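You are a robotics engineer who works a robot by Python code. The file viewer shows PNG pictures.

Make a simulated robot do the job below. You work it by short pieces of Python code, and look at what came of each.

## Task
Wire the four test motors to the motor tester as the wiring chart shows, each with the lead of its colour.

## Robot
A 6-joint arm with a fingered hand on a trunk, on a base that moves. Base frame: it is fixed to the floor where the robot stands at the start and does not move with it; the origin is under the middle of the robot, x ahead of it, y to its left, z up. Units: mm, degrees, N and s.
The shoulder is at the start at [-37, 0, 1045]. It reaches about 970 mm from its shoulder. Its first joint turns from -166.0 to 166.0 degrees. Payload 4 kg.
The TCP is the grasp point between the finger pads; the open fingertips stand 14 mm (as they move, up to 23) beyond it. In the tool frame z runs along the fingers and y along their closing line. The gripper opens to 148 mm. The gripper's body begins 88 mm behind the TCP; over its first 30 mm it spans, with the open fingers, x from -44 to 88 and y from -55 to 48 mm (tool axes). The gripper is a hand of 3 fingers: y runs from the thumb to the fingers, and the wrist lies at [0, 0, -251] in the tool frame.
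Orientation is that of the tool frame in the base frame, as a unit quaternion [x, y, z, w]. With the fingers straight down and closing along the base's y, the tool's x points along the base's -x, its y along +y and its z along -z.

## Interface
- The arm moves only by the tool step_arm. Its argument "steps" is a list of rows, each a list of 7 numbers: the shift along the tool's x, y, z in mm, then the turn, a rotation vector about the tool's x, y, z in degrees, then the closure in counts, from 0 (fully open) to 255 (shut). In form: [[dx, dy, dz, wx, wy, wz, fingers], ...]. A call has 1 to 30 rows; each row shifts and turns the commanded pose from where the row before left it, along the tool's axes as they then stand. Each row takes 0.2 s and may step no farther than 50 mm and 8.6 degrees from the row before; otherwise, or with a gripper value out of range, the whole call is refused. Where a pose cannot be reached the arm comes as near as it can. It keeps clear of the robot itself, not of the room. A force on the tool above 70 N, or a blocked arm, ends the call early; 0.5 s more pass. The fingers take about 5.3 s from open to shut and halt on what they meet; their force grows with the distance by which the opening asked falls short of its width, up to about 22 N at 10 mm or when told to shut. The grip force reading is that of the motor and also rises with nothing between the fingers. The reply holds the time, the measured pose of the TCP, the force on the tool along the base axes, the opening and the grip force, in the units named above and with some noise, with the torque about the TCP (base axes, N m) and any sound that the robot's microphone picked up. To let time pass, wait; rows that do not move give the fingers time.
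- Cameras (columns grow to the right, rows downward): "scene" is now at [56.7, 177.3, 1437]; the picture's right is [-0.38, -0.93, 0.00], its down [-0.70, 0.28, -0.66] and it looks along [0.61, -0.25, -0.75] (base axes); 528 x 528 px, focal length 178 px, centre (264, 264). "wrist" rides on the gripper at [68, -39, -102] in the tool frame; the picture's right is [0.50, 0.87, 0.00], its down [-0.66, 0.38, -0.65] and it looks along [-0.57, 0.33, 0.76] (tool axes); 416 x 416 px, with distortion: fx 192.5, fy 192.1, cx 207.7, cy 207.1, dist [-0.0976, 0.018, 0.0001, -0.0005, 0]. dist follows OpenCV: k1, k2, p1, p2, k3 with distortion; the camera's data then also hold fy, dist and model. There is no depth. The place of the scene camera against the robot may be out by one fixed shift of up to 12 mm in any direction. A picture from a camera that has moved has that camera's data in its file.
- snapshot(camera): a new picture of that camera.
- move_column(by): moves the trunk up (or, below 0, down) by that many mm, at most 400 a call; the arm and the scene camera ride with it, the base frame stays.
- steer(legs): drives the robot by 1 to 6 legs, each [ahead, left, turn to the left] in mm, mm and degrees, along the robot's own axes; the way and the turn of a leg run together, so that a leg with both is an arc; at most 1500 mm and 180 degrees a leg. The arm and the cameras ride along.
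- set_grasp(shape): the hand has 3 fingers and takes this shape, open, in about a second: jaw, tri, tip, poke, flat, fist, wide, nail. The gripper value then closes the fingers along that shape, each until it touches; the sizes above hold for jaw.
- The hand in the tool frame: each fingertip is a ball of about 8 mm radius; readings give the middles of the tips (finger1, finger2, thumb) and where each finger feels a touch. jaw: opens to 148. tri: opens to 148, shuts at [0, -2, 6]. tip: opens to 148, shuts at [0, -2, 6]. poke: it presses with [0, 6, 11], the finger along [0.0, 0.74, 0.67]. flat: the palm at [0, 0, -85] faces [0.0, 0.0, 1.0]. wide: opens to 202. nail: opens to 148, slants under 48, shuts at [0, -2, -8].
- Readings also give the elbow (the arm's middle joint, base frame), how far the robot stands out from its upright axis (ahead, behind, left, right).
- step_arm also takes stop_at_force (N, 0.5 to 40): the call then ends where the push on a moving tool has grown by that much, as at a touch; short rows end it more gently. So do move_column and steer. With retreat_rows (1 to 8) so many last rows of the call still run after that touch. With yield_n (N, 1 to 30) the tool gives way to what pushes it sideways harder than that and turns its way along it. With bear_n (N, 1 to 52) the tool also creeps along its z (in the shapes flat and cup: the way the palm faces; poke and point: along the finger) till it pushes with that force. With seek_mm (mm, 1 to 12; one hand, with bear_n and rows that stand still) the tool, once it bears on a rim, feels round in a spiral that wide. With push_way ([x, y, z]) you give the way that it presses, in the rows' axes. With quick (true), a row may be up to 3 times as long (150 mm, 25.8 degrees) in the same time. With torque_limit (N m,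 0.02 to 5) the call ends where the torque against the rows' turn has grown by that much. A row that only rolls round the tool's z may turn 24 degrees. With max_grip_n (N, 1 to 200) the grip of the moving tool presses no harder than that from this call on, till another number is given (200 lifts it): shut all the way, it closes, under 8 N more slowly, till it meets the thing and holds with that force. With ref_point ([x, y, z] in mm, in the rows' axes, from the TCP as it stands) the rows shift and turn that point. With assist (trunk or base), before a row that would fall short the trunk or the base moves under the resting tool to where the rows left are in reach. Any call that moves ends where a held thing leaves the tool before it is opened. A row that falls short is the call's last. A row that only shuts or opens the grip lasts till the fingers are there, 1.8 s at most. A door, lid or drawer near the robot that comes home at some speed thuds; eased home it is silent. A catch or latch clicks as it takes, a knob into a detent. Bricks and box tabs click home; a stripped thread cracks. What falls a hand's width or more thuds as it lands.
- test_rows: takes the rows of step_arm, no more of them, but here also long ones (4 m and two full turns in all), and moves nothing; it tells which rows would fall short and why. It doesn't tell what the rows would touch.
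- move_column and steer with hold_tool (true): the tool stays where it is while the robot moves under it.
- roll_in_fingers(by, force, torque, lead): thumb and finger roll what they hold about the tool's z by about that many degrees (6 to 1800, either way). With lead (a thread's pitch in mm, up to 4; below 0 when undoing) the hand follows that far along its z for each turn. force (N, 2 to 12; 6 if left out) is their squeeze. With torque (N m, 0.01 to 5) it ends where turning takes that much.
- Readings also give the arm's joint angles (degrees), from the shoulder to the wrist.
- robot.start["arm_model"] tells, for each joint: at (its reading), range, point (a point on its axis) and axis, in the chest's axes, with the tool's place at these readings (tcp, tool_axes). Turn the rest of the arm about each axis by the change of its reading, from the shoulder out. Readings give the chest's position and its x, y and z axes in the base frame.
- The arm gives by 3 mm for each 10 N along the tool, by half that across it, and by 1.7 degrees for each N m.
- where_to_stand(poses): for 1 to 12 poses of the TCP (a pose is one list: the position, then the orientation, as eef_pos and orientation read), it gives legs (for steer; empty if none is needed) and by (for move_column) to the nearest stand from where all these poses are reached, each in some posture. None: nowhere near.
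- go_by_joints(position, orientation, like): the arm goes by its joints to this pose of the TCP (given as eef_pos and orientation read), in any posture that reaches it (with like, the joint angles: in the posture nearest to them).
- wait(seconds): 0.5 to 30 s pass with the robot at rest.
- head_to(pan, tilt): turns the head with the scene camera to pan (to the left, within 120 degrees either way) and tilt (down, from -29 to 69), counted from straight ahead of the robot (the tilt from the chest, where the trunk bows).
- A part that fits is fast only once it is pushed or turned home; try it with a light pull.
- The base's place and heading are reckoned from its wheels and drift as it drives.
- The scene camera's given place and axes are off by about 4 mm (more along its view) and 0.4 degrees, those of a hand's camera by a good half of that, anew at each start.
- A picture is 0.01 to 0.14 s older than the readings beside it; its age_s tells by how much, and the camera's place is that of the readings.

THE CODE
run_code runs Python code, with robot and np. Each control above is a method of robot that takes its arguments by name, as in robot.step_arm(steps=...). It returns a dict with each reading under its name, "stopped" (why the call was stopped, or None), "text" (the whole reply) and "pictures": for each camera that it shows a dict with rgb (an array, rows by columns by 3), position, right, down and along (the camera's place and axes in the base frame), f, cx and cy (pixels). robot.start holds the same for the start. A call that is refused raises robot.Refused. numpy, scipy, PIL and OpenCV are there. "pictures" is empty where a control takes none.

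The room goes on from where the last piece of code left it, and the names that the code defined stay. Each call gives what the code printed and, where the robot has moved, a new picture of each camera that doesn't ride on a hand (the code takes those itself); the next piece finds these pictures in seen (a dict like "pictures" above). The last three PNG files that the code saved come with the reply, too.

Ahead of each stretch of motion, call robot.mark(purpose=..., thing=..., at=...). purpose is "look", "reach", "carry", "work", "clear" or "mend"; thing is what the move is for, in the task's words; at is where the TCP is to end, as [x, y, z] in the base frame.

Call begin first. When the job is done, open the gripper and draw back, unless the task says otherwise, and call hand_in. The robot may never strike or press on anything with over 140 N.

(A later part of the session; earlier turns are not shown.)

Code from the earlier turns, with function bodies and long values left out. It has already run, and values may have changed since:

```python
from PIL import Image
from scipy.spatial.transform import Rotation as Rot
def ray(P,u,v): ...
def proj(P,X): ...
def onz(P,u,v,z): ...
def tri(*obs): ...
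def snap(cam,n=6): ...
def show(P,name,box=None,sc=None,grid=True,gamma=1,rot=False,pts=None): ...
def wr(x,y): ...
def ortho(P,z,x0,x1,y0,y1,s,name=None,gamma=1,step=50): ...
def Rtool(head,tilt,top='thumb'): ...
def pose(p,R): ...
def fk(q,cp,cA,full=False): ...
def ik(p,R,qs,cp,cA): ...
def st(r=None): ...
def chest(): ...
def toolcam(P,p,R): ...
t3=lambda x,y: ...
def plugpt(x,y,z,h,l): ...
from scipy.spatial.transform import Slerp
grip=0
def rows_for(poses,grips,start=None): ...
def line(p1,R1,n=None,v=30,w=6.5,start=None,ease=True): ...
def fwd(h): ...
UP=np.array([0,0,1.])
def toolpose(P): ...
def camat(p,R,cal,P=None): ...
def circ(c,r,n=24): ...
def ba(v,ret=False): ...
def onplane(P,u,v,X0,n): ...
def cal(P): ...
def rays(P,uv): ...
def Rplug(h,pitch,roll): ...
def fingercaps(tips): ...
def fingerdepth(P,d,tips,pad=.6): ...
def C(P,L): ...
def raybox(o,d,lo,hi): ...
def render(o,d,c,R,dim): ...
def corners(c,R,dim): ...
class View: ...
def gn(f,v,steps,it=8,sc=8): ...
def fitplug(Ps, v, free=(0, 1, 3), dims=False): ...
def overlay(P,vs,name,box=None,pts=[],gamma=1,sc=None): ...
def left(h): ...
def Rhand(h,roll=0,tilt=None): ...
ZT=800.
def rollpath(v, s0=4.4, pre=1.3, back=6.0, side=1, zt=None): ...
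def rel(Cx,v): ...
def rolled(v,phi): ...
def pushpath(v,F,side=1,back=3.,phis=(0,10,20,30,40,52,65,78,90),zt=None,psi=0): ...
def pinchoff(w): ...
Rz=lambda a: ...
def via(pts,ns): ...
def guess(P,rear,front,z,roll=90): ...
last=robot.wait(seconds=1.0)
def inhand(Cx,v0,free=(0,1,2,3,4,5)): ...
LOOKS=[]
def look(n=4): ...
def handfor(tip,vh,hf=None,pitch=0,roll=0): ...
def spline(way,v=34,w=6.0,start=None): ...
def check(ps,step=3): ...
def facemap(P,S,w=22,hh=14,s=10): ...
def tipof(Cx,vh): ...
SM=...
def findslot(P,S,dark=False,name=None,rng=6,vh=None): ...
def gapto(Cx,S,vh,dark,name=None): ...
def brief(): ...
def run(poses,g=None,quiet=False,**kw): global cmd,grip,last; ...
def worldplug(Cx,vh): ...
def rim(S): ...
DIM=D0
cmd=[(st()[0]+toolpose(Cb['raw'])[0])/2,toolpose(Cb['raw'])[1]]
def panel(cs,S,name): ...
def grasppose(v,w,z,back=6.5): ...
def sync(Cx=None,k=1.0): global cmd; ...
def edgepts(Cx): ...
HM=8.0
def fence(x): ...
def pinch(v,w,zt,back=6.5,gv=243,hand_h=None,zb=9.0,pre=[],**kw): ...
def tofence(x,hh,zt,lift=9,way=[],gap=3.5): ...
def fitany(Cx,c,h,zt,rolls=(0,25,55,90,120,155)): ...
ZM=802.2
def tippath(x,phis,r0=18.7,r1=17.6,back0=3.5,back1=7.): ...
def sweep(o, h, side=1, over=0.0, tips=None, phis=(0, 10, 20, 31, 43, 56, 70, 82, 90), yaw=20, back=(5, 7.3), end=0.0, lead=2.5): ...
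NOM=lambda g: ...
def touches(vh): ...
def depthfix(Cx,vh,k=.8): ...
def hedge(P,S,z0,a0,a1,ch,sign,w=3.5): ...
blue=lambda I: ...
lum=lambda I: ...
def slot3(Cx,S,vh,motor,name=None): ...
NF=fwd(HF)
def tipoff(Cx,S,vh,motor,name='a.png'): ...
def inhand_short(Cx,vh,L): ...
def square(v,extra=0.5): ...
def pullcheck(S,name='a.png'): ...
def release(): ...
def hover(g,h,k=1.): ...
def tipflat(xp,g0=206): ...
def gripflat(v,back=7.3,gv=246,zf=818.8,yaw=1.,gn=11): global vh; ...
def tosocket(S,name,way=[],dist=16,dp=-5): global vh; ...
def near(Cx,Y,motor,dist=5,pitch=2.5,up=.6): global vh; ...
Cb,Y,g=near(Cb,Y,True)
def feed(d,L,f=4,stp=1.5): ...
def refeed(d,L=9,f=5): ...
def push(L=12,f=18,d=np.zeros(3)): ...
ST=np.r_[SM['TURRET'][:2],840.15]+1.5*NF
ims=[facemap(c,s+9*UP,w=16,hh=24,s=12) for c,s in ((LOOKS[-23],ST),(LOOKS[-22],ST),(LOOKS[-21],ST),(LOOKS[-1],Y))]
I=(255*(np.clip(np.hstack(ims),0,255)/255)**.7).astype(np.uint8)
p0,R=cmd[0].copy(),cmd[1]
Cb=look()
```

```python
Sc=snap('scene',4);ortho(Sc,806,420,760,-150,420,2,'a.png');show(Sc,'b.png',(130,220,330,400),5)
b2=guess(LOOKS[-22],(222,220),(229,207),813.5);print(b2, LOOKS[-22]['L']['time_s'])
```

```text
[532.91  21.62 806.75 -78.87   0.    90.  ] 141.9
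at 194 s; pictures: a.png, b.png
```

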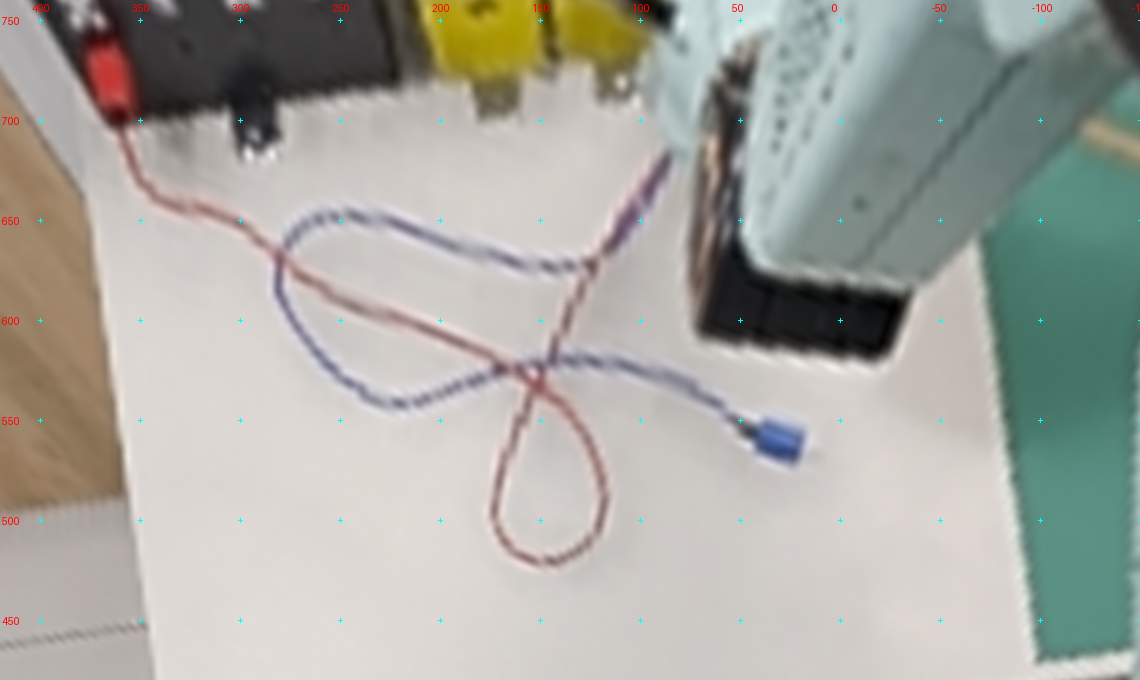

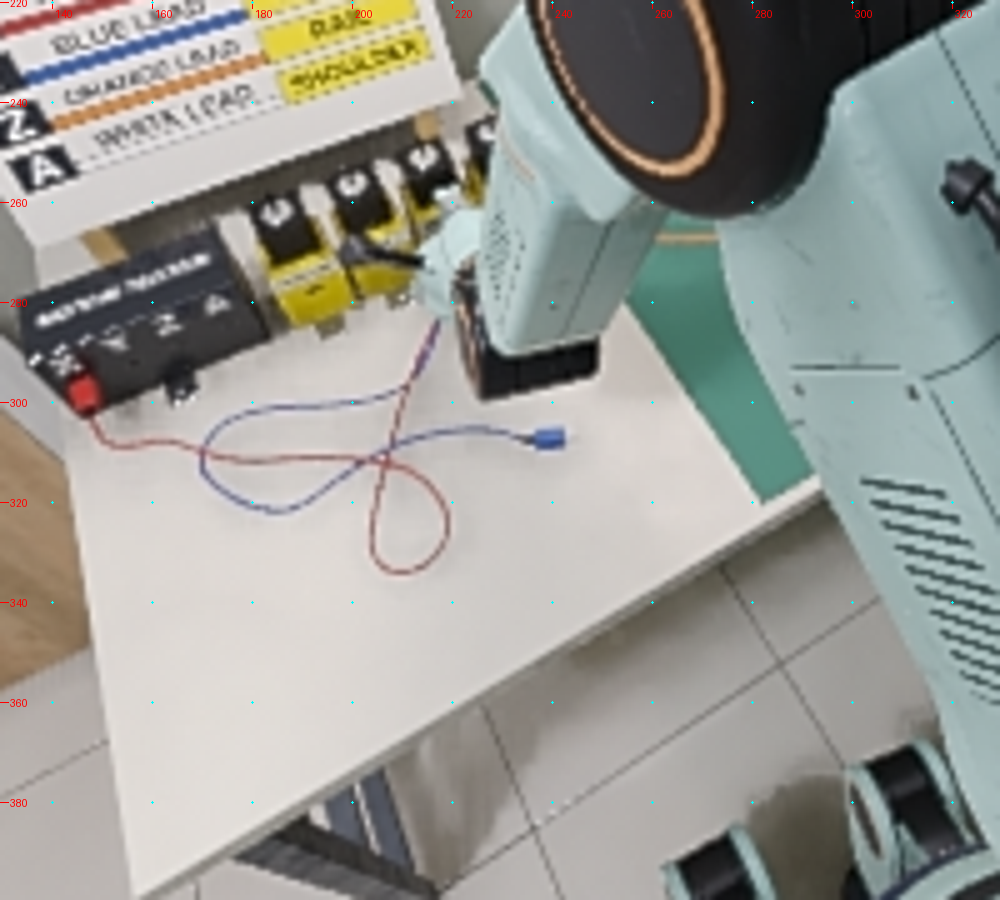

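```python
b2=np.array([529,25,806.75,-102,0,90.])
g,R=grasppose(b2,11.2,ZT+9,back=5)
cmd[0]=cmd[0]+0*NF
release()
Cr=look();panel([LOOKS[-2],Cr],Y,'c.png')
THING='blue lead, second plug';robot.mark(purpose='reach',thing=THING,at=g.tolist())
ps=spline([(cmd[0]-35*NF+12*UP,Rhand(-5,tilt=42)),(hover(g,b2[3])+np.array([25,0,14]),Rhand(-88)),(hover(g,b2[3]),R)],v=34,w=7)
assert check(ps);h=b2[3];run(ps,208,max_grip_n=200)
Cb=look();sync();b2=fitany(Cb,b2,b2[3],ZT,(90,60,120));overlay(Cb,[b2],'a.png');show(Cb,'b.png')
```

```text
t 195.0 F fwd -1.0 left -0.0 up -0.1 grip 0.1 [[13.1, 6.6, 3.9], [-17.9, 10.0, 6.2], [-0.5, -19.9, 6.4]] [[19.4, 5.5, 9.5], None, None]
  at [714.4  43.4 850.8] off plan [ 2.41  0.94 -3.13] [ 0.09 -0.17 -0.06] q [-19.  31.   0. 120.  21. -40.  51.]
n 20 min [-37.  21.  86.  26. -84.  12.   0.] max [-20.  44. 123. 144. -25.  47.   0.] maxstep [ 3.  3.  3. 18.  6. 15.  0.]
t 200.3 F fwd 0.5 left 0.2 up -0.4 grip 0.1 [[19.0, 10.6, 5.6], [-18.1, 11.3, 6.1], [0.5, -21.9, 5.9]] None
  at [546.9  36.4 838.7] off plan [ 4.4   0.77 -4.15] [-0.03  0.1   0.05] q [-35.  44.   0.  85. 144. -84.  36.]
sync [ 4.15  0.93 -4.73] [0.05 0.1  0.02]
[(87, 11.1), (85, 11.8), (144, 13.5)]
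[ 533.16   25.43  807.04 -107.51    0.     85.92] 11.3
at 200 s; pictures: scene, c.png, a.png, b.png
```

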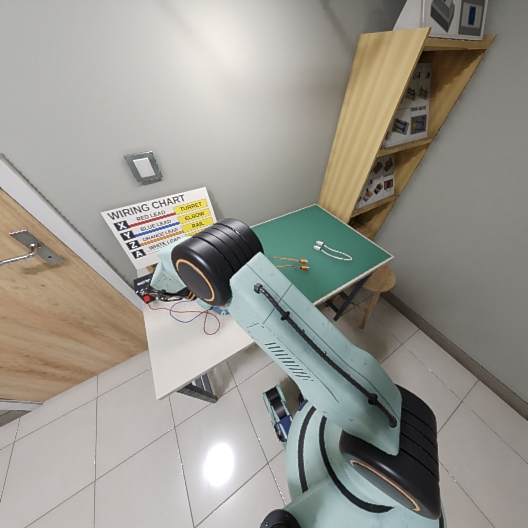

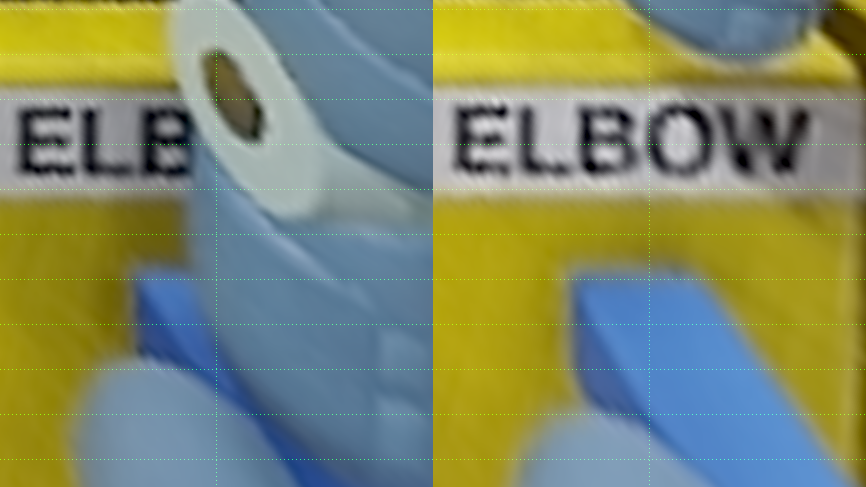

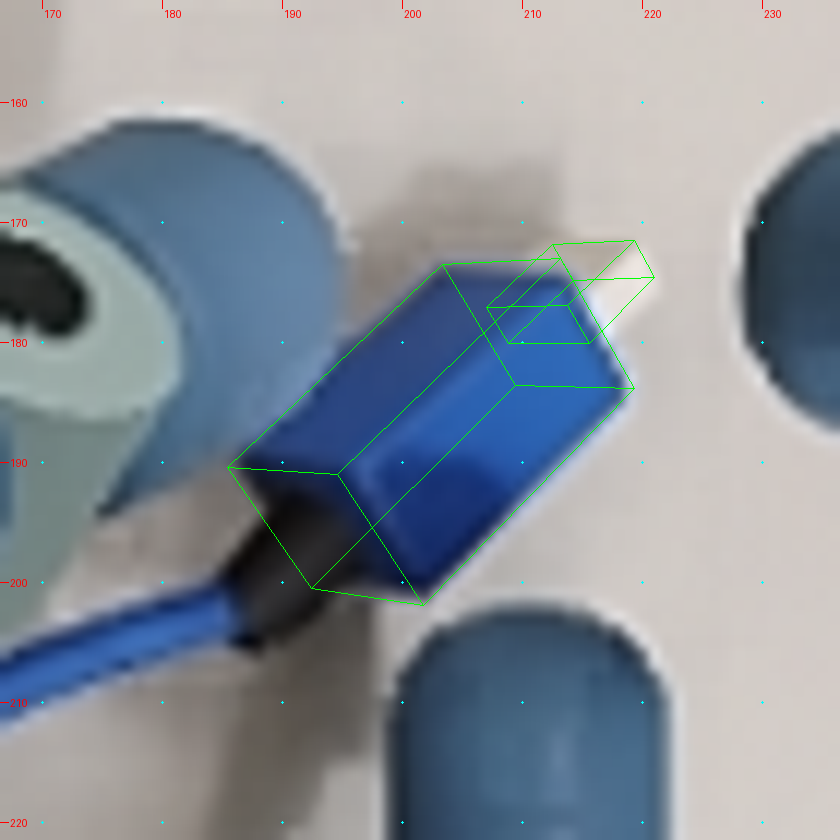

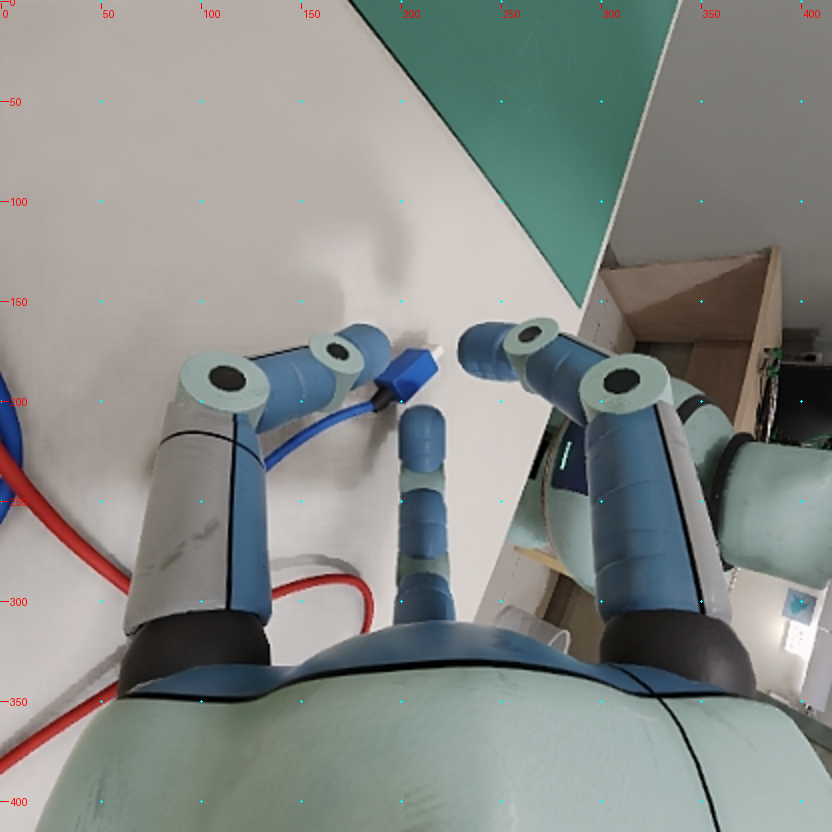

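```python
b2,e=fitplug([Cb],np.r_[b2[:2],806.75,b2[3],0,90]);print(b2,e)
GQ=206
pinch(b2,11.2,ZT,back=5,max_grip_n=8,hand_h=b2[3]+1)
tp=last['touch']
if tp and tp[1] and tp[2]:
    h=8;tofence(615,12,ZT,gap=3)
    Cb=look();v=fitany(Cb,fence(620)+9*left(HM),HM,ZT,(90,));overlay(Cb,[v],'a.png');show(Cb,'b.png');rel(Cb,v);print('gap',(v[:3]-fence(v[0]))@left(HM)-5.6)
else:
    Cb=look();show(Cb,'b.png')
```

```text
[ 532.99   25.32  806.75 -107.74    0.     90.  ] 11.4
t 202.9 F fwd -0.2 left 0.3 up 0.0 grip 7.3 [[4.4, 2.1, 1.1], [-11.4, 8.6, 4.9], [-0.7, -12.9, 5.4]] [[-1.1, 4.1, 8.9], [-8.5, 2.8, 5.2], [-3.2, -8.0, 5.6]]
  at [531.2  29.  821.5] off plan [-3.08 -0.32  2.65] [ 0.1  -0.02  0.16] q [-34.  46.   0.  86. 147. -83.  39.]
n 24 min [-38.  24.  87. -13. -82.  33.   0.] max [ -1.  46. 139. 145. -41.  62.   0.] maxstep [ 4.  2.  3. 10.  3.  3.  0.]
t 209.6 F fwd -0.1 left 0.2 up 0.7 grip 0.0 [[17.8, 11.4, 6.1], [-17.8, 10.9, 5.9], [-0.4, -21.3, 5.9]] [None, [-21.9, 8.5, 13.1], None]
  at [612.2 -67.5 822.8] off plan [-1.7   0.29  3.65] [-0.29 -0.    0.22] q [ -1.  25.   0. 138. -12. -42.  61.]
[(79, 18.0)]
[614.05 -67.65 807.69   2.31   0.    79.71] 18.0
f1 fwd 15.6 left 3.3 up 32.2
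f2 fwd -2.1 left -17.5 up 9.3
th fwd -9.0 left 18.4 up 8.3
gap 3.8130208737177096
at 210 s; pictures: scene, a.png, b.png
```

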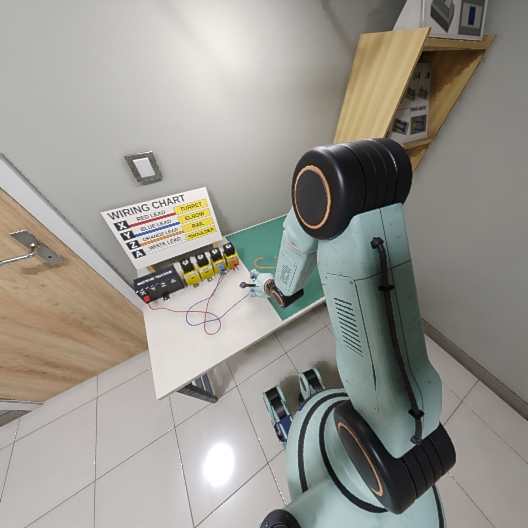

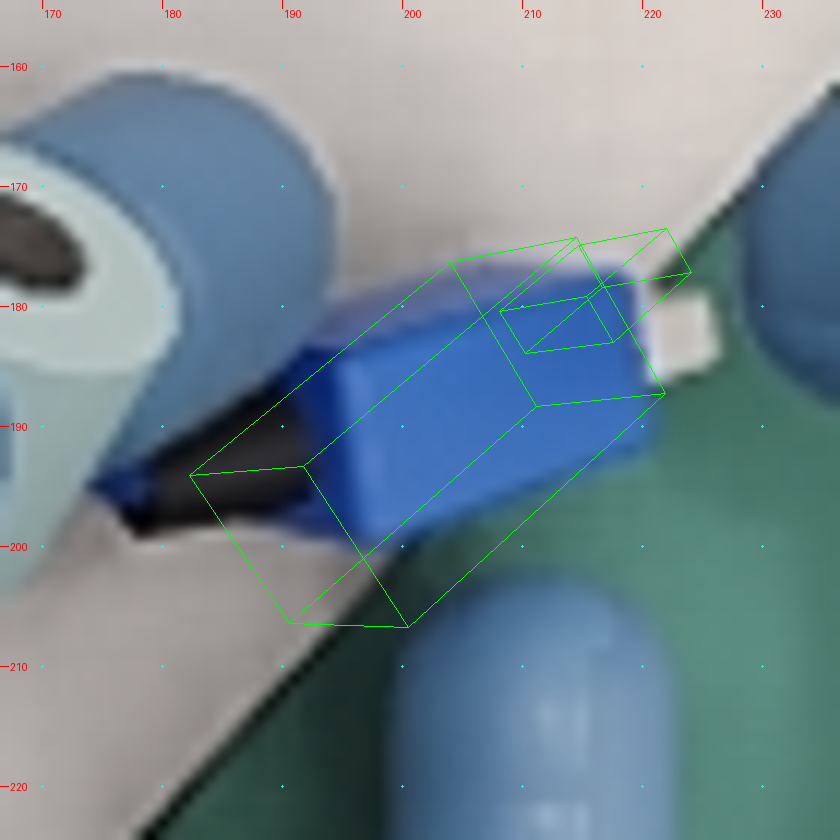

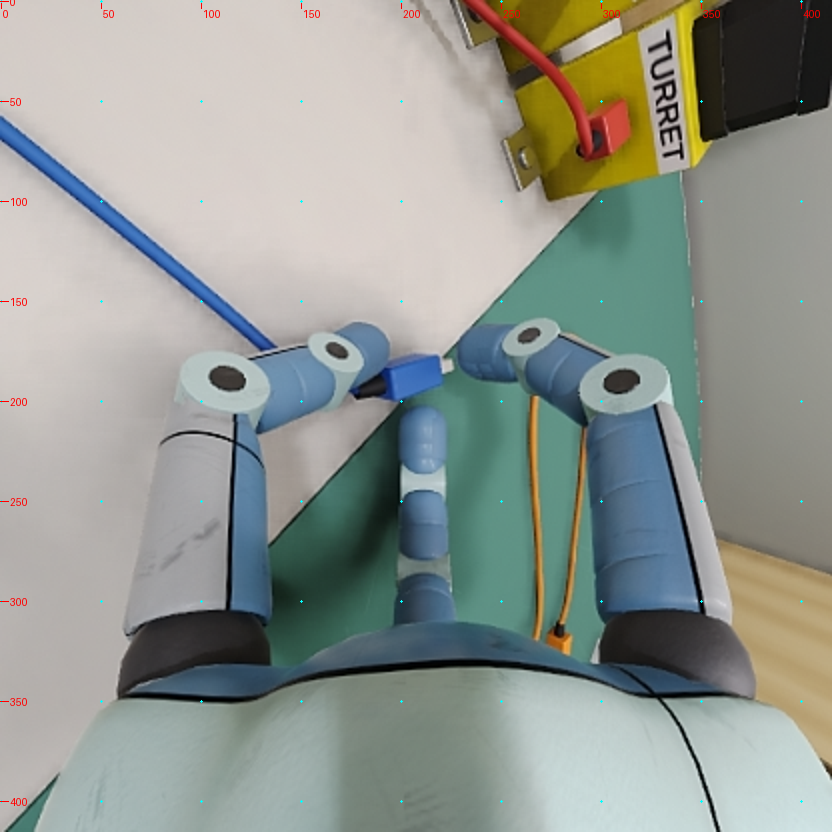

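```python
v0=guess(Cb,(196,191.5),(220,184.5),813.5);v,e=fitplug([Cb],v0);print(v0,v,e);overlay(Cb,[v],'a.png');rel(Cb,v)
X=corners(np.array(v[:3]),Rplug(*v[3:6]),DIM)[0];print(np.round([[(x-fence(615))@fwd(HM),(x-fence(615))@left(HM)] for x in X],1))
print(onz(Cb,221,178.5,801)-fence(onz(Cb,221,178.5,801)[0]),onz(Cb,188,214.5,801)-fence(onz(Cb,188,214.5,801)[0]))
```

```text
[616.03 -65.91 806.75 -19.74   0.    90.  ] [615.8  -66.22 806.75 -19.     0.    90.  ] 9.3
f1 fwd 12.1 left 6.8 up 32.2
f2 fwd 3.2 left -19.0 up 9.3
th fwd -16.2 left 12.0 up 8.3
[[ -5.5  20.9]
 [-10.6  10.9]
 [ -5.5  20.9]
 [-10.6  10.9]
 [ 15.2  10.3]
 [ 10.1   0.3]
 [ 15.2  10.3]
 [ 10.1   0.3]]
[  0.    0.5 801. ] [  0.    0.1 801. ]
at 210 s; pictures: a.png
```

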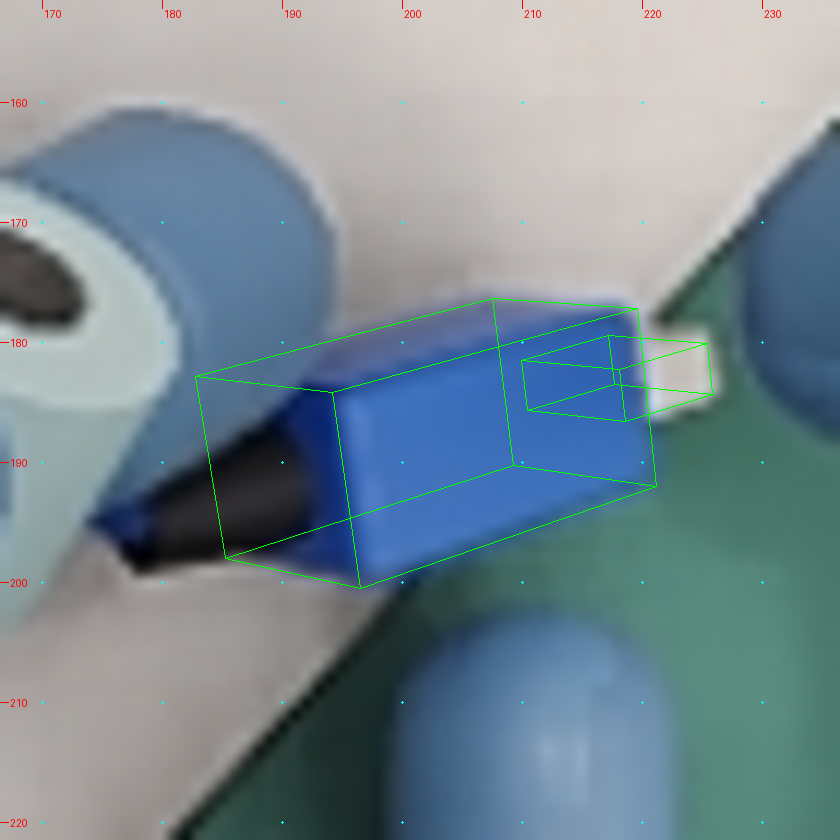

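```python
sync(k=.7)
def hop(xp,lead=14):
    ps,n=sweep(fence(xp)+ZM*UP,HM,over=2.2,lead=lead,phis=(0,20,31,43,56,70,82,90),end=1,tips=NOM(218))
    p0,R=cmd[0].copy(),cmd[1]
    robot.mark(purpose='work',thing=THING+' (tip it flat)',at=ps[-1][0].tolist())
    Rm=Slerp([0,1],Rot.from_matrix([R,ps[0][1]]))([.05]).as_matrix()
    ap=spline([(p0+16*UP+1*left(HM),Rm[0]),(ps[0][0]+15*UP+4*fwd(HM),ps[0][1])],v=14,w=6)
    assert check(ap+ps[1:])
    run(ap,[grip]*4+[218]*(len(ap)-4),max_grip_n=200)
    Cx=look();sync();return Cx
Cb=hop(614)
fs=[fitplug([Cb],np.r_[v[:3]+k*np.array([2,3,0]),v[3]-12*k,0,90]) for k in (0,1,2)];print(fs);v=min(fs,key=lambda a:a[1])[0]
overlay(Cb,[v],'a.png');show(Cb,'b.png');rel(Cb,v)
```

```text
sync [-2.28  0.65  2.53] [-0.3  -0.13  0.09]
n 20 min [-20.  22. 134. -12. -50.  32.   0.] max [ -0.  28. 139.  44. -39.  62.   0.] maxstep [ 5.  2.  2. 13.  3. 10.  0.]
t 211.4 F fwd 0.3 left 0.2 up -0.2 grip 0.1 [[16.2, 10.4, 6.4], [-16.9, 9.6, 5.6], [0.2, -19.1, 5.9]] None
  at [613.8 -30.  837.6] off plan [ 0.22 -1.26  0.39] [-0.3   0.2   0.24] q [-20.  24.   0. 135.  41. -40.  45.]
sync [-0.75 -0.7   0.34] [-0.13  0.2   0.27]
[(array([615.25, -66.18, 806.75, -19.73,   0.  ,  90.  ]), 9.6), (array([615.32, -65.89, 806.75, -21.33,   0.  ,  90.  ]), 9.4), (array([617.63, -61.04, 806.75, -47.5 ,   0.  ,  90.  ]), 12.4)]
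f1 fwd 0.9 left 35.3 up 47.5
f2 fwd -16.3 left 16.2 up 26.5
th fwd -21.3 left 49.3 up 26.5
at 211 s; pictures: scene, a.png, b.png
```

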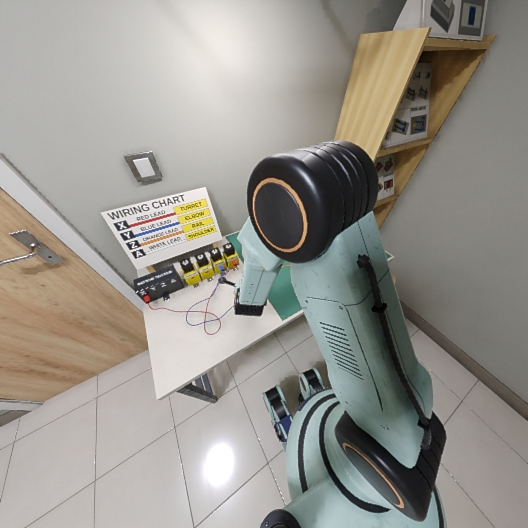

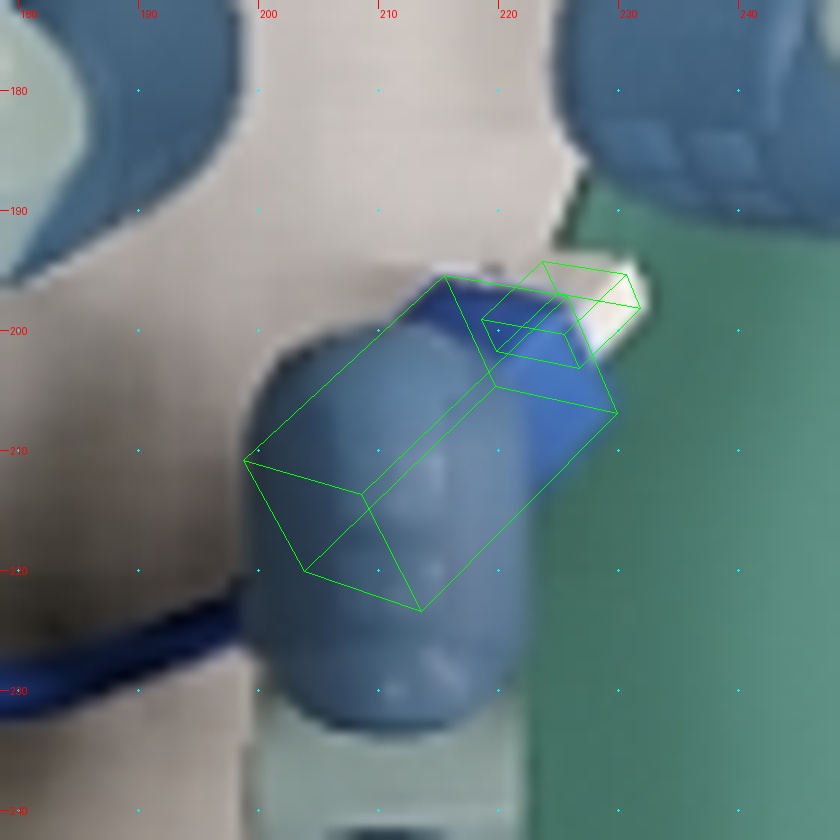

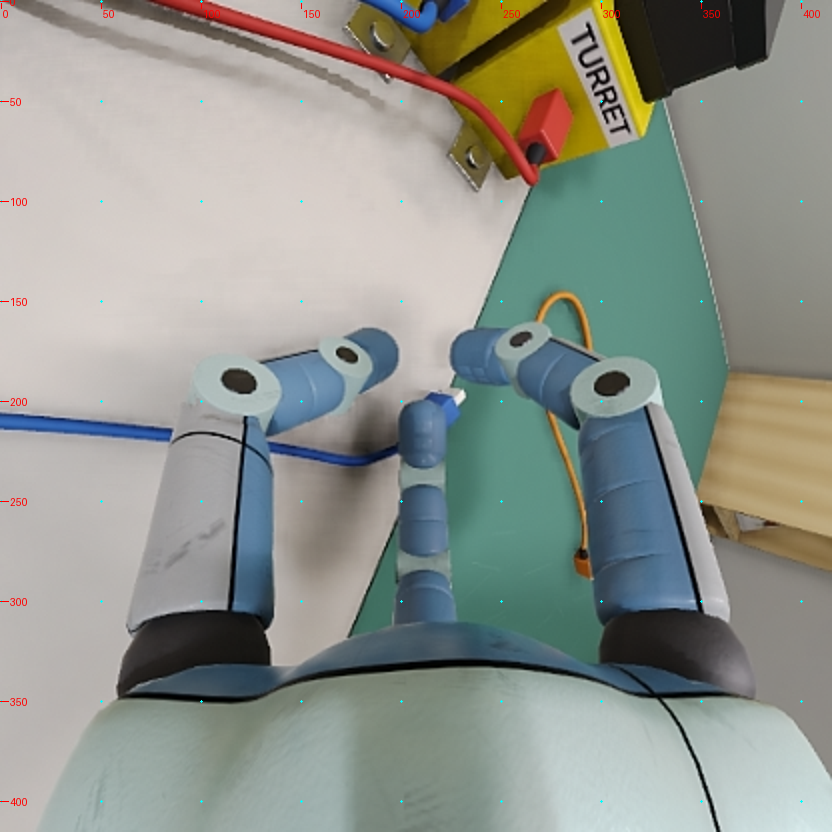

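```python
def tipover(v):
    c=np.r_[v[:2],0]+DIM[0]/2*fwd(v[3])-5.6*left(v[3])
    if v[3]>HM-4: xp=(fence(v[0])+((np.r_[v[:2],0]-fence(v[0]))@fwd(HM))*fwd(HM))[0]
    else: xp=(fence(c[0])+((c-fence(c[0]))@fwd(HM)-DIM[0]/2)*fwd(HM))[0]
    ps,n=sweep(fence(xp)+ZM*UP,HM,over=2.2,lead=5,phis=(0,20,31,43,56,70,82,90),end=1,tips=NOM(218));R=ps[0][1];F=NOM(218)[1]
    def at(a,l): return (np.r_[(c-(DIM[0]/2+5.5)*fwd(a)+(19.2+l)*left(a))[:2],ZM+9.1]-R@F,R)
    s=at(v[3],4.5)
    pre=[(np.r_[s[0][:2],cmd[0][2]-3],R),(s[0]+4*UP,R),s]+([at((v[3]+HM)/2,0)] if v[3]<HM-10 else [])
    assert check(pre+ps[1:]);run(pre+ps[1:],218)
    Cx=look();fs=[fitany(Cx,fence(xp)-7*left(HM),HM+dh,ZM,(180,155,120)) for dh in (0,-20)];es=[fitplug([Cx],f,free=(0,))[1] for f in fs];w=fs[int(np.argmin(es))]
    overlay(Cx,[w],'a.png');show(Cx,'b.png');rel(Cx,w);print(toolpose(Cx['raw'])[0]-cmd[0],cmd[0]);return Cx,w
v[3]=-20
Cb,v=tipover(v)
```

```text
n 17 min [-20.  25. 133.  -9. -50.  33.   0.] max [ -0.  28. 140.  44. -40.  61.   0.] maxstep [ 4.  1.  2. 10.  3. 10.  0.]
t 215.3 F fwd -0.4 left 3.5 up 12.2 grip 0.1 [[16.2, 10.4, 6.4], [-8.0, 8.2, 2.0], [0.2, -19.1, 5.9]] [None, [-12.4, 5.9, 6.8], None]
  at [607.5 -82.8 827.1] off plan [-0.92  1.62  5.29] [-0.57 -0.14  0.08] q [ -0.  24.   0. 139.  -8. -42.  60.]
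[(76, 5.8), (150, 6.1), (162, 6.8)]
[616.74 -87.41 810.11 -19.24   0.    74.34] 5.6
[(170, 4.5), (73, 6.2), (138, 6.8)]
[618.31 -85.22 808.88 -35.42   0.   178.59] 4.3
f1 fwd 3.2 left 7.5 up 35.3
f2 fwd -2.8 left -12.4 up 21.9
th fwd -22.9 left 6.7 up 14.2
[-0.71  1.83  3.44] [608.42 -84.42 821.81]
at 215 s; pictures: scene, a.png, b.png
```

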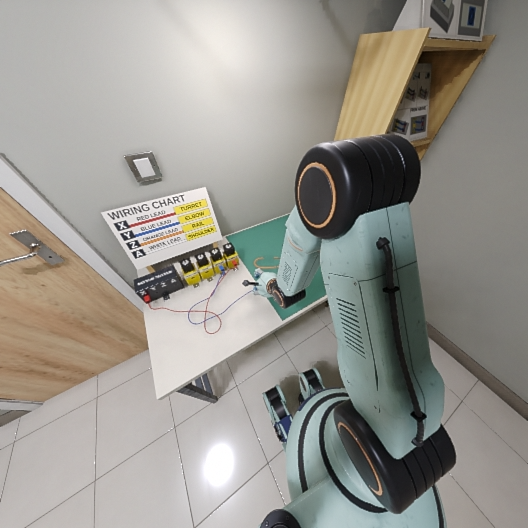

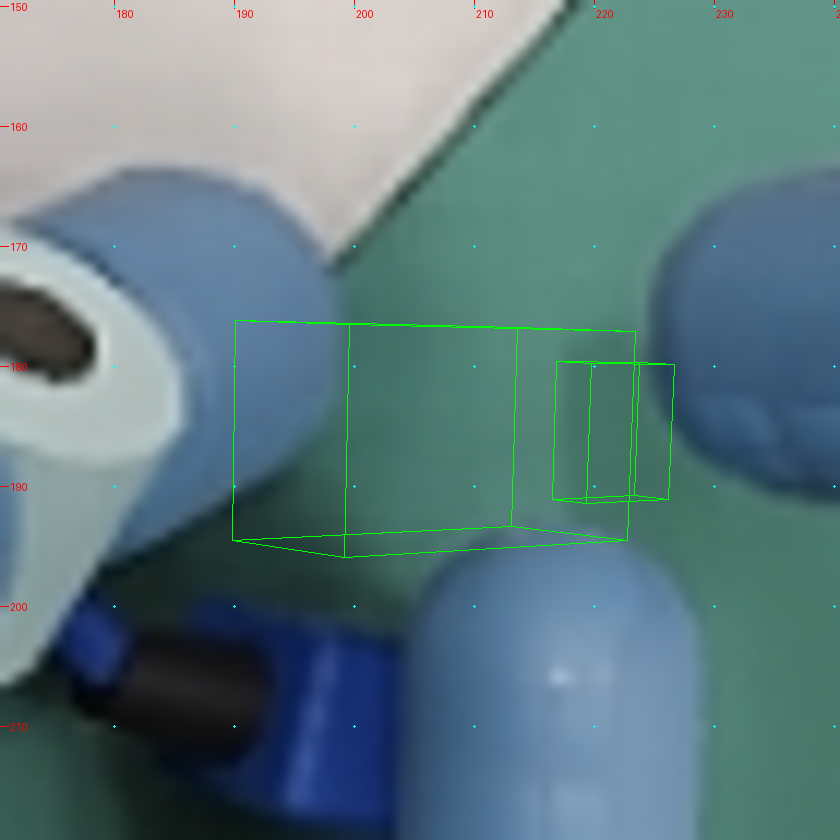

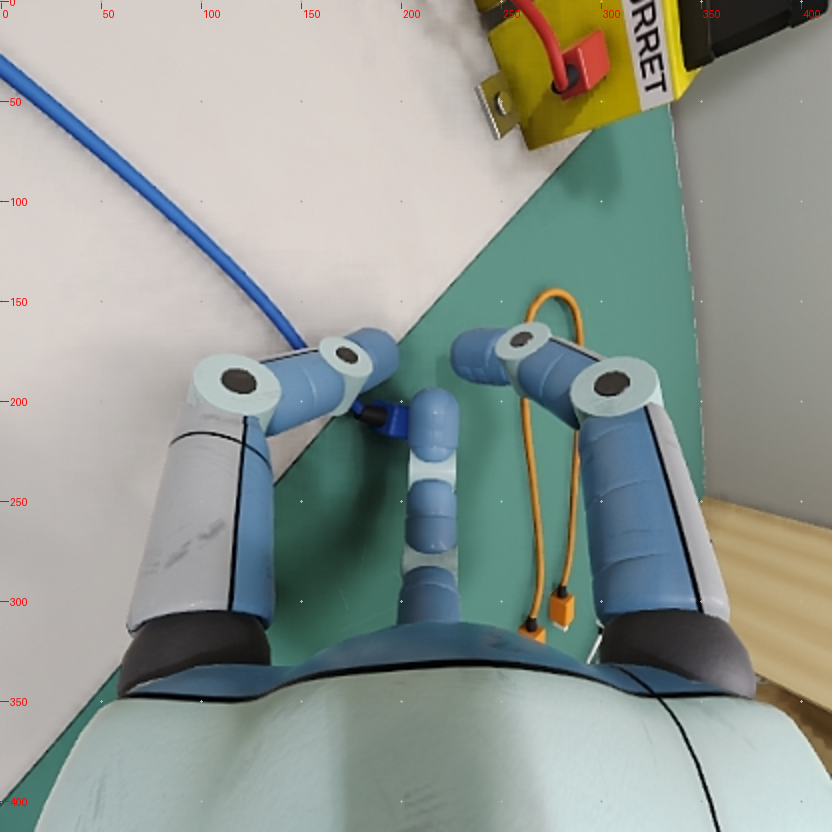

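```python
v0=guess(Cb,(196,210),(220,213.5),813.4,roll=0);print(v0)
g,R=grasppose(v0,13.5,ZM+8,back=7.5);hv=hover(g,v0[3],.62)
robot.mark(purpose='reach',thing=THING,at=g.tolist())
ps=spline([(cmd[0]+16*UP,cmd[1]),(hv+3*UP,R)],v=10,w=7);assert check(ps);h=v0[3];run(ps,[218,218]+[211]*(len(ps)-2))
Cb=look();sync();v=fitany(Cb,v0,v0[3],ZM,(180,155,90));overlay(Cb,[v],'a.png');show(Cb,'b.png');rel(Cb,v)
```

```text
[ 606.26 -100.35  807.8   -47.45    0.      0.  ]
n 12 min [-24.  22. 124.  -9. -48.  34.   0.] max [ -0.  28. 140.  87. -40.  62.   0.] maxstep [ 4.  2.  3. 12.  2.  3.  0.]
t 218.1 F fwd 0.0 left -0.3 up 0.2 grip 0.2 [[17.7, 11.1, 5.8], [-18.8, 10.3, 5.7], [-0.3, -19.9, 6.0]] None
  at [603.8 -85.9 838.4] off plan [ 0.52  1.11 -0.02] [-0.26  0.19 -0.07] q [-24.  28.   0. 124.  88. -49.  33.]
sync [ 0.64  0.94 -0.46] [-0.23  0.19 -0.1 ]
[(124, 5.6), (115, 6.3), (50, 7.3)]
[ 594.05 -101.56  810.92  -79.73    0.    102.15] 11.0
f1 fwd 2.6 left 21.7 up 49.2
f2 fwd -6.2 left -4.7 up 25.5
th fwd -24.3 left 25.7 up 25.8
at 218 s; pictures: scene, a.png, b.png
```

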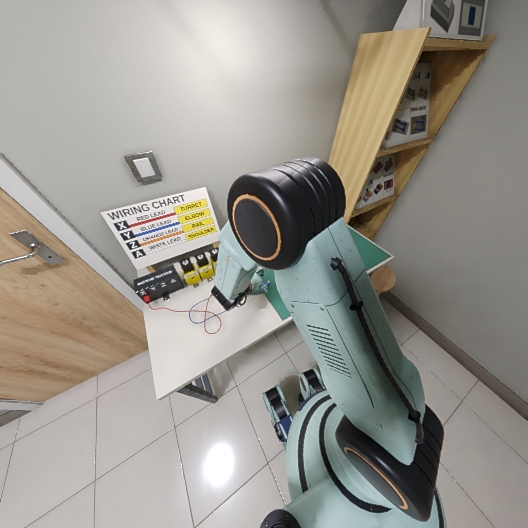

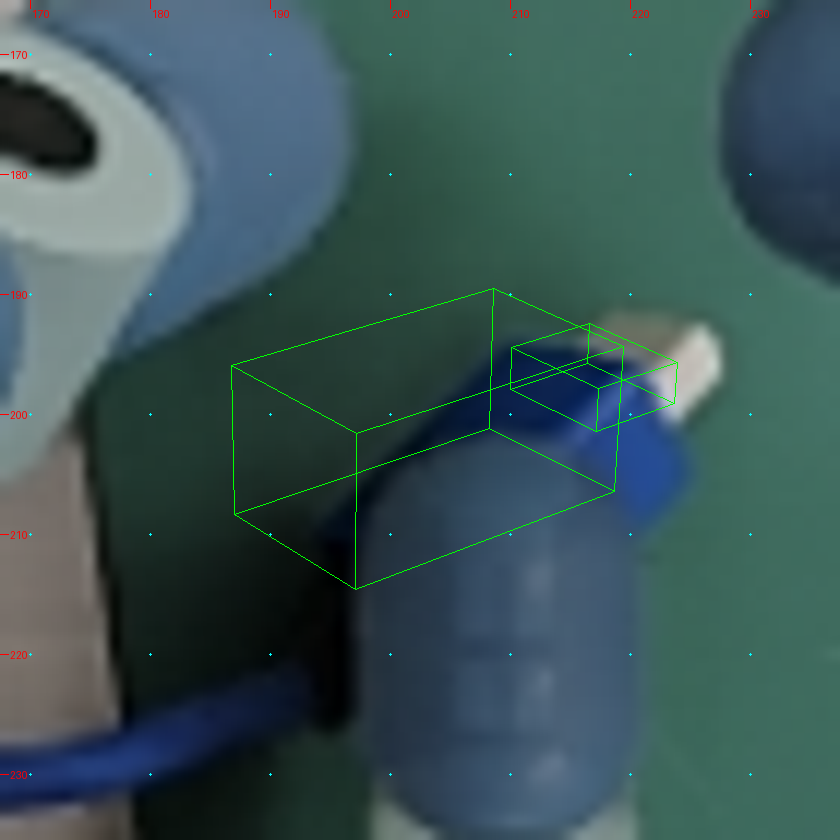

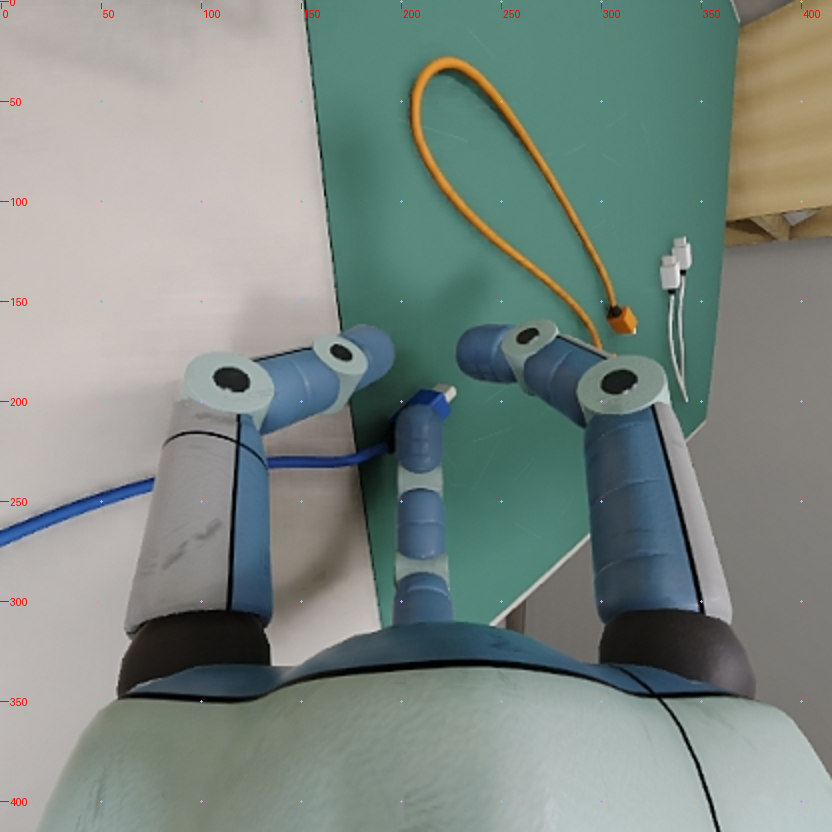

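```python
Cp=LOOKS[-2]
print('before: rear top edge',onz(Cp,198,202,813.4),onz(Cp,195,218,813.4),' bottom',onz(Cp,186.5,199.5,802.2),onz(Cp,183.5,213.5,802.2))
print('now front top edge',onz(Cb,220,197,815.7),onz(Cb,225.3,204.8,815.7),'bottom left',onz(Cb,210,194.5,802.2),onz(Cb,194.5,209.5,802.2))
a=(onz(Cb,220,197,815.7)+onz(Cb,225.3,204.8,815.7))/2
v=np.r_[(a-11.65*fwd(-55))[:2],ZM+6.75,-55,0,90];v,e=fitplug([Cb],v);print(v,e);overlay(Cb,[v],'a.png',gamma=.6);rel(Cb,v)
show(Cp,'b.png',(165,180,245,245),12,gamma=.55)
ortho(snap('scene',4),803,420,760,-150,420,2,'c.png')
```

```text
before: rear top edge [602.47 -87.57 813.4 ] [594.06 -95.59 813.4 ]  bottom [600.93 -85.97 802.2 ] [592.92 -93.08 802.2 ]
now front top edge [ 597.3  -115.98  815.7 ] [ 589.9  -122.88  815.7 ] bottom left [ 597.91 -116.43  802.2 ] [585.94 -99.24 802.2 ]
[ 587.82 -110.07  808.95  -57.87    0.     90.  ] 4.6
f1 fwd 6.6 left 29.0 up 49.2
f2 fwd -11.4 left 7.7 up 25.5
th fwd -16.9 left 42.7 up 25.8
at 218 s; pictures: a.png, b.png, c.png
```

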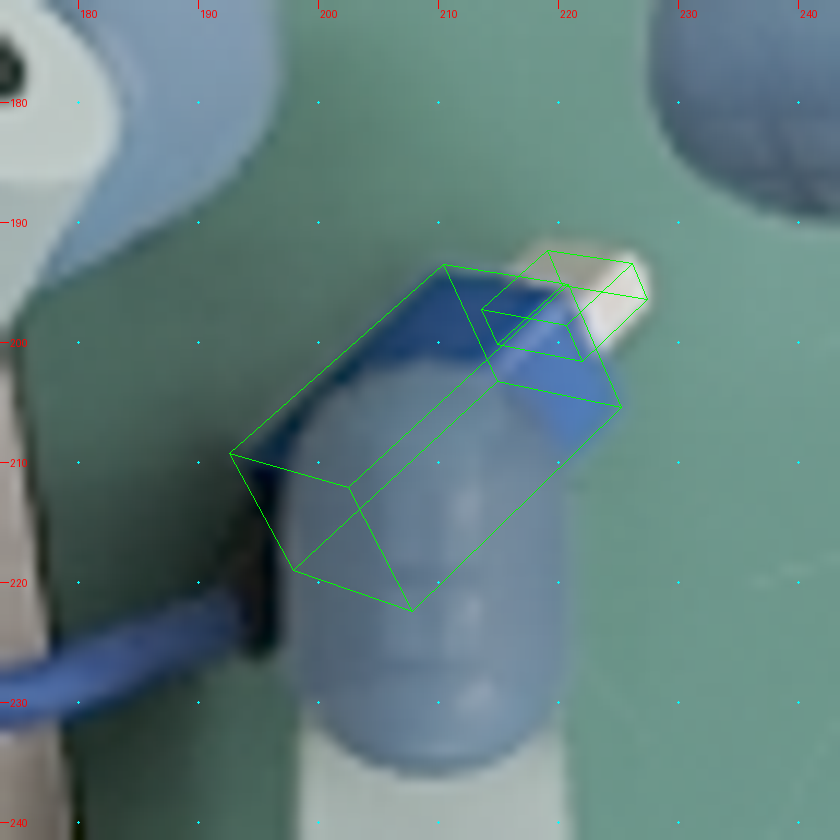

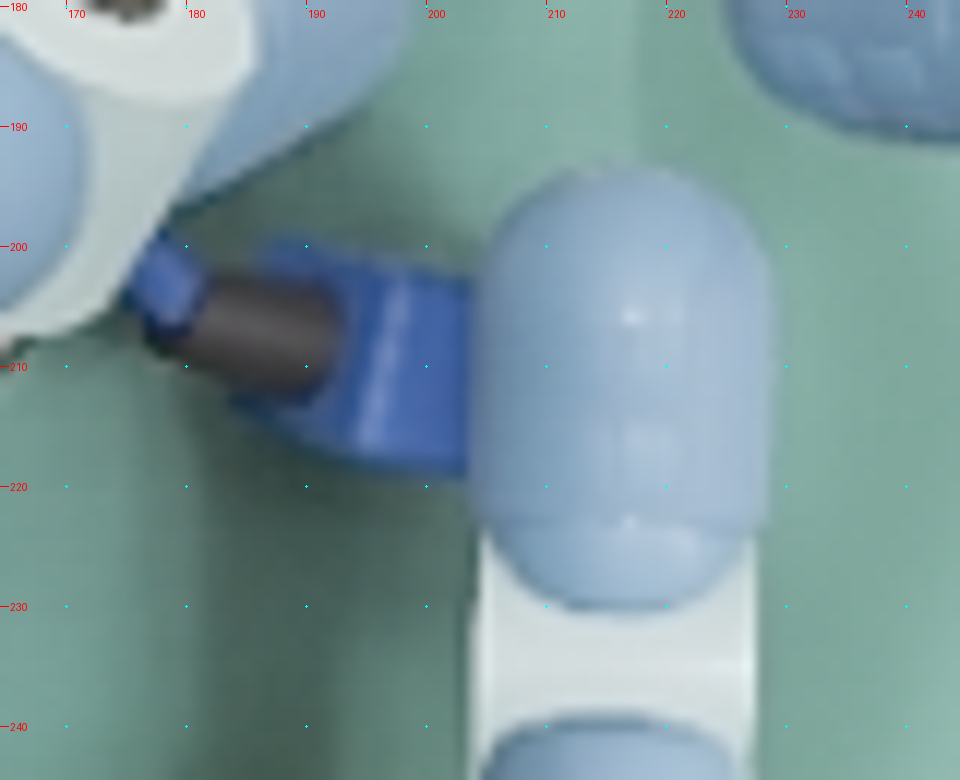

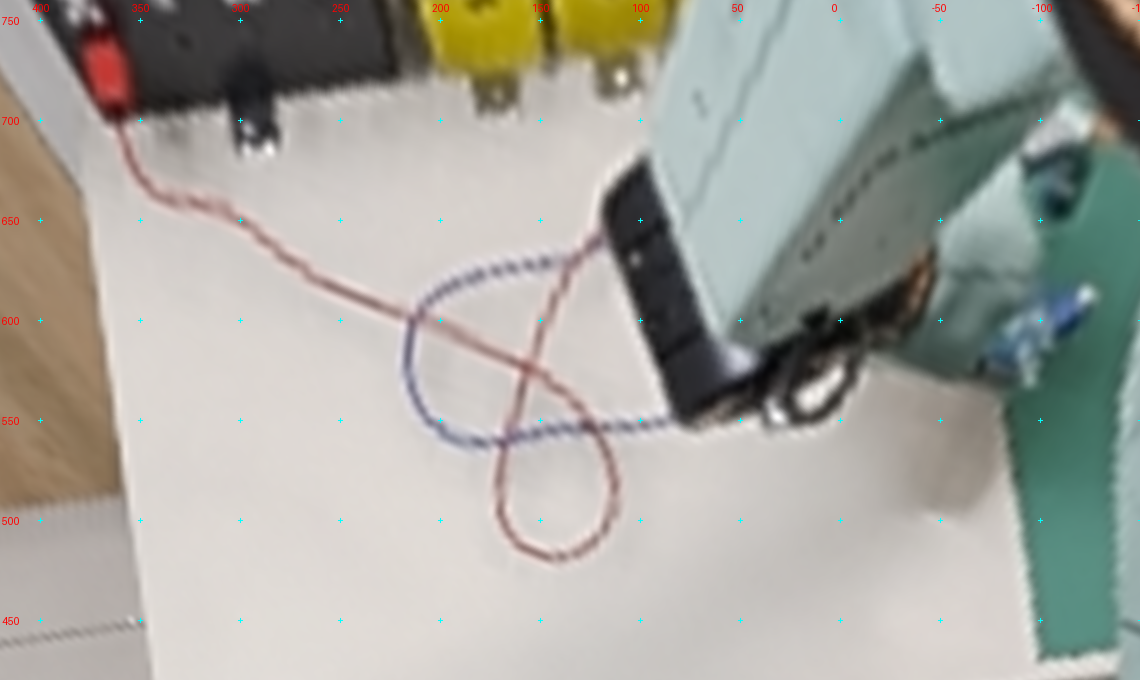

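```python
def cagedroll(v,zt,side,g=208,phis=(0,8,16,25,35,46,58,70)):
    # side=-1: finger2 pushes, plug falls to its left; side=+1: thumb pushes
    hh=v[3];R=Rhand(hh);F=NOM(g)[1 if side==-1 else 2];rt=-side*left(hh);o=np.r_[v[:2],zt]+5.6*rt
    P=lambda u,z,b=4.5:(o+u*rt+z*UP-b*fwd(hh)-R@F,R)
    ps=[P(-23.5,9.3)]
    for phi in phis:
        f=np.radians(phi);a=np.interp(phi,[0,16,45,70],[10,12,11,9]);sl=np.interp(phi,[0,40],[0,2])
        ps.append(P(-19.4*np.cos(f)+a*np.sin(f)+sl,19.4*np.sin(f)+a*np.cos(f)))
    return ps,P
ps,P=cagedroll(v,ZM,-1,211);h=v[3]
robot.mark(purpose='work',thing=THING+' (tip it flat)',at=ps[-1][0].tolist())
ap=spline([(ps[0][0]+14*UP,ps[0][1]),ps[0]],v=12,w=6)
assert check(ap+ps[1:]);run(ap+ps[1:],211)
Cb=look();show(Cb,'b.png');w=fitany(Cb,v[:3]+14*left(v[3]),v[3],ZM,(0,25,55,90));overlay(Cb,[w],'a.png',gamma=.6);rel(Cb,w)
```

```text
n 13 min [-23.  28. 117.  89. -52.  30.   0.] max [-23.  31. 124.  99. -49.  36.   0.] maxstep [0. 1. 2. 5. 2. 1. 0.]
t 221.2 F fwd 0.0 left -0.1 up 0.9 grip 0.1 [[17.7, 11.1, 5.8], [-17.7, 10.5, 5.8], [-0.3, -19.9, 6.0]] [None, [-19.6, 5.7, 14.7], None]
  at [610.  -94.8 834.6] off plan [-0.   -0.95 -0.57] [-0.11  0.25  0.28] q [-23.  30.   0. 117.  99. -52.  30.]
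[(54, 5.2), (62, 5.9), (61, 6.5), (-22, 8.6)]
[ 601.51 -101.14  810.95  -59.87    0.     54.23] 5.1
f1 fwd 16.0 left 10.9 up 46.8
f2 fwd -4.0 left -7.1 up 23.9
th fwd -5.3 left 27.9 up 23.5
at 221 s; pictures: scene, b.png, a.png
```

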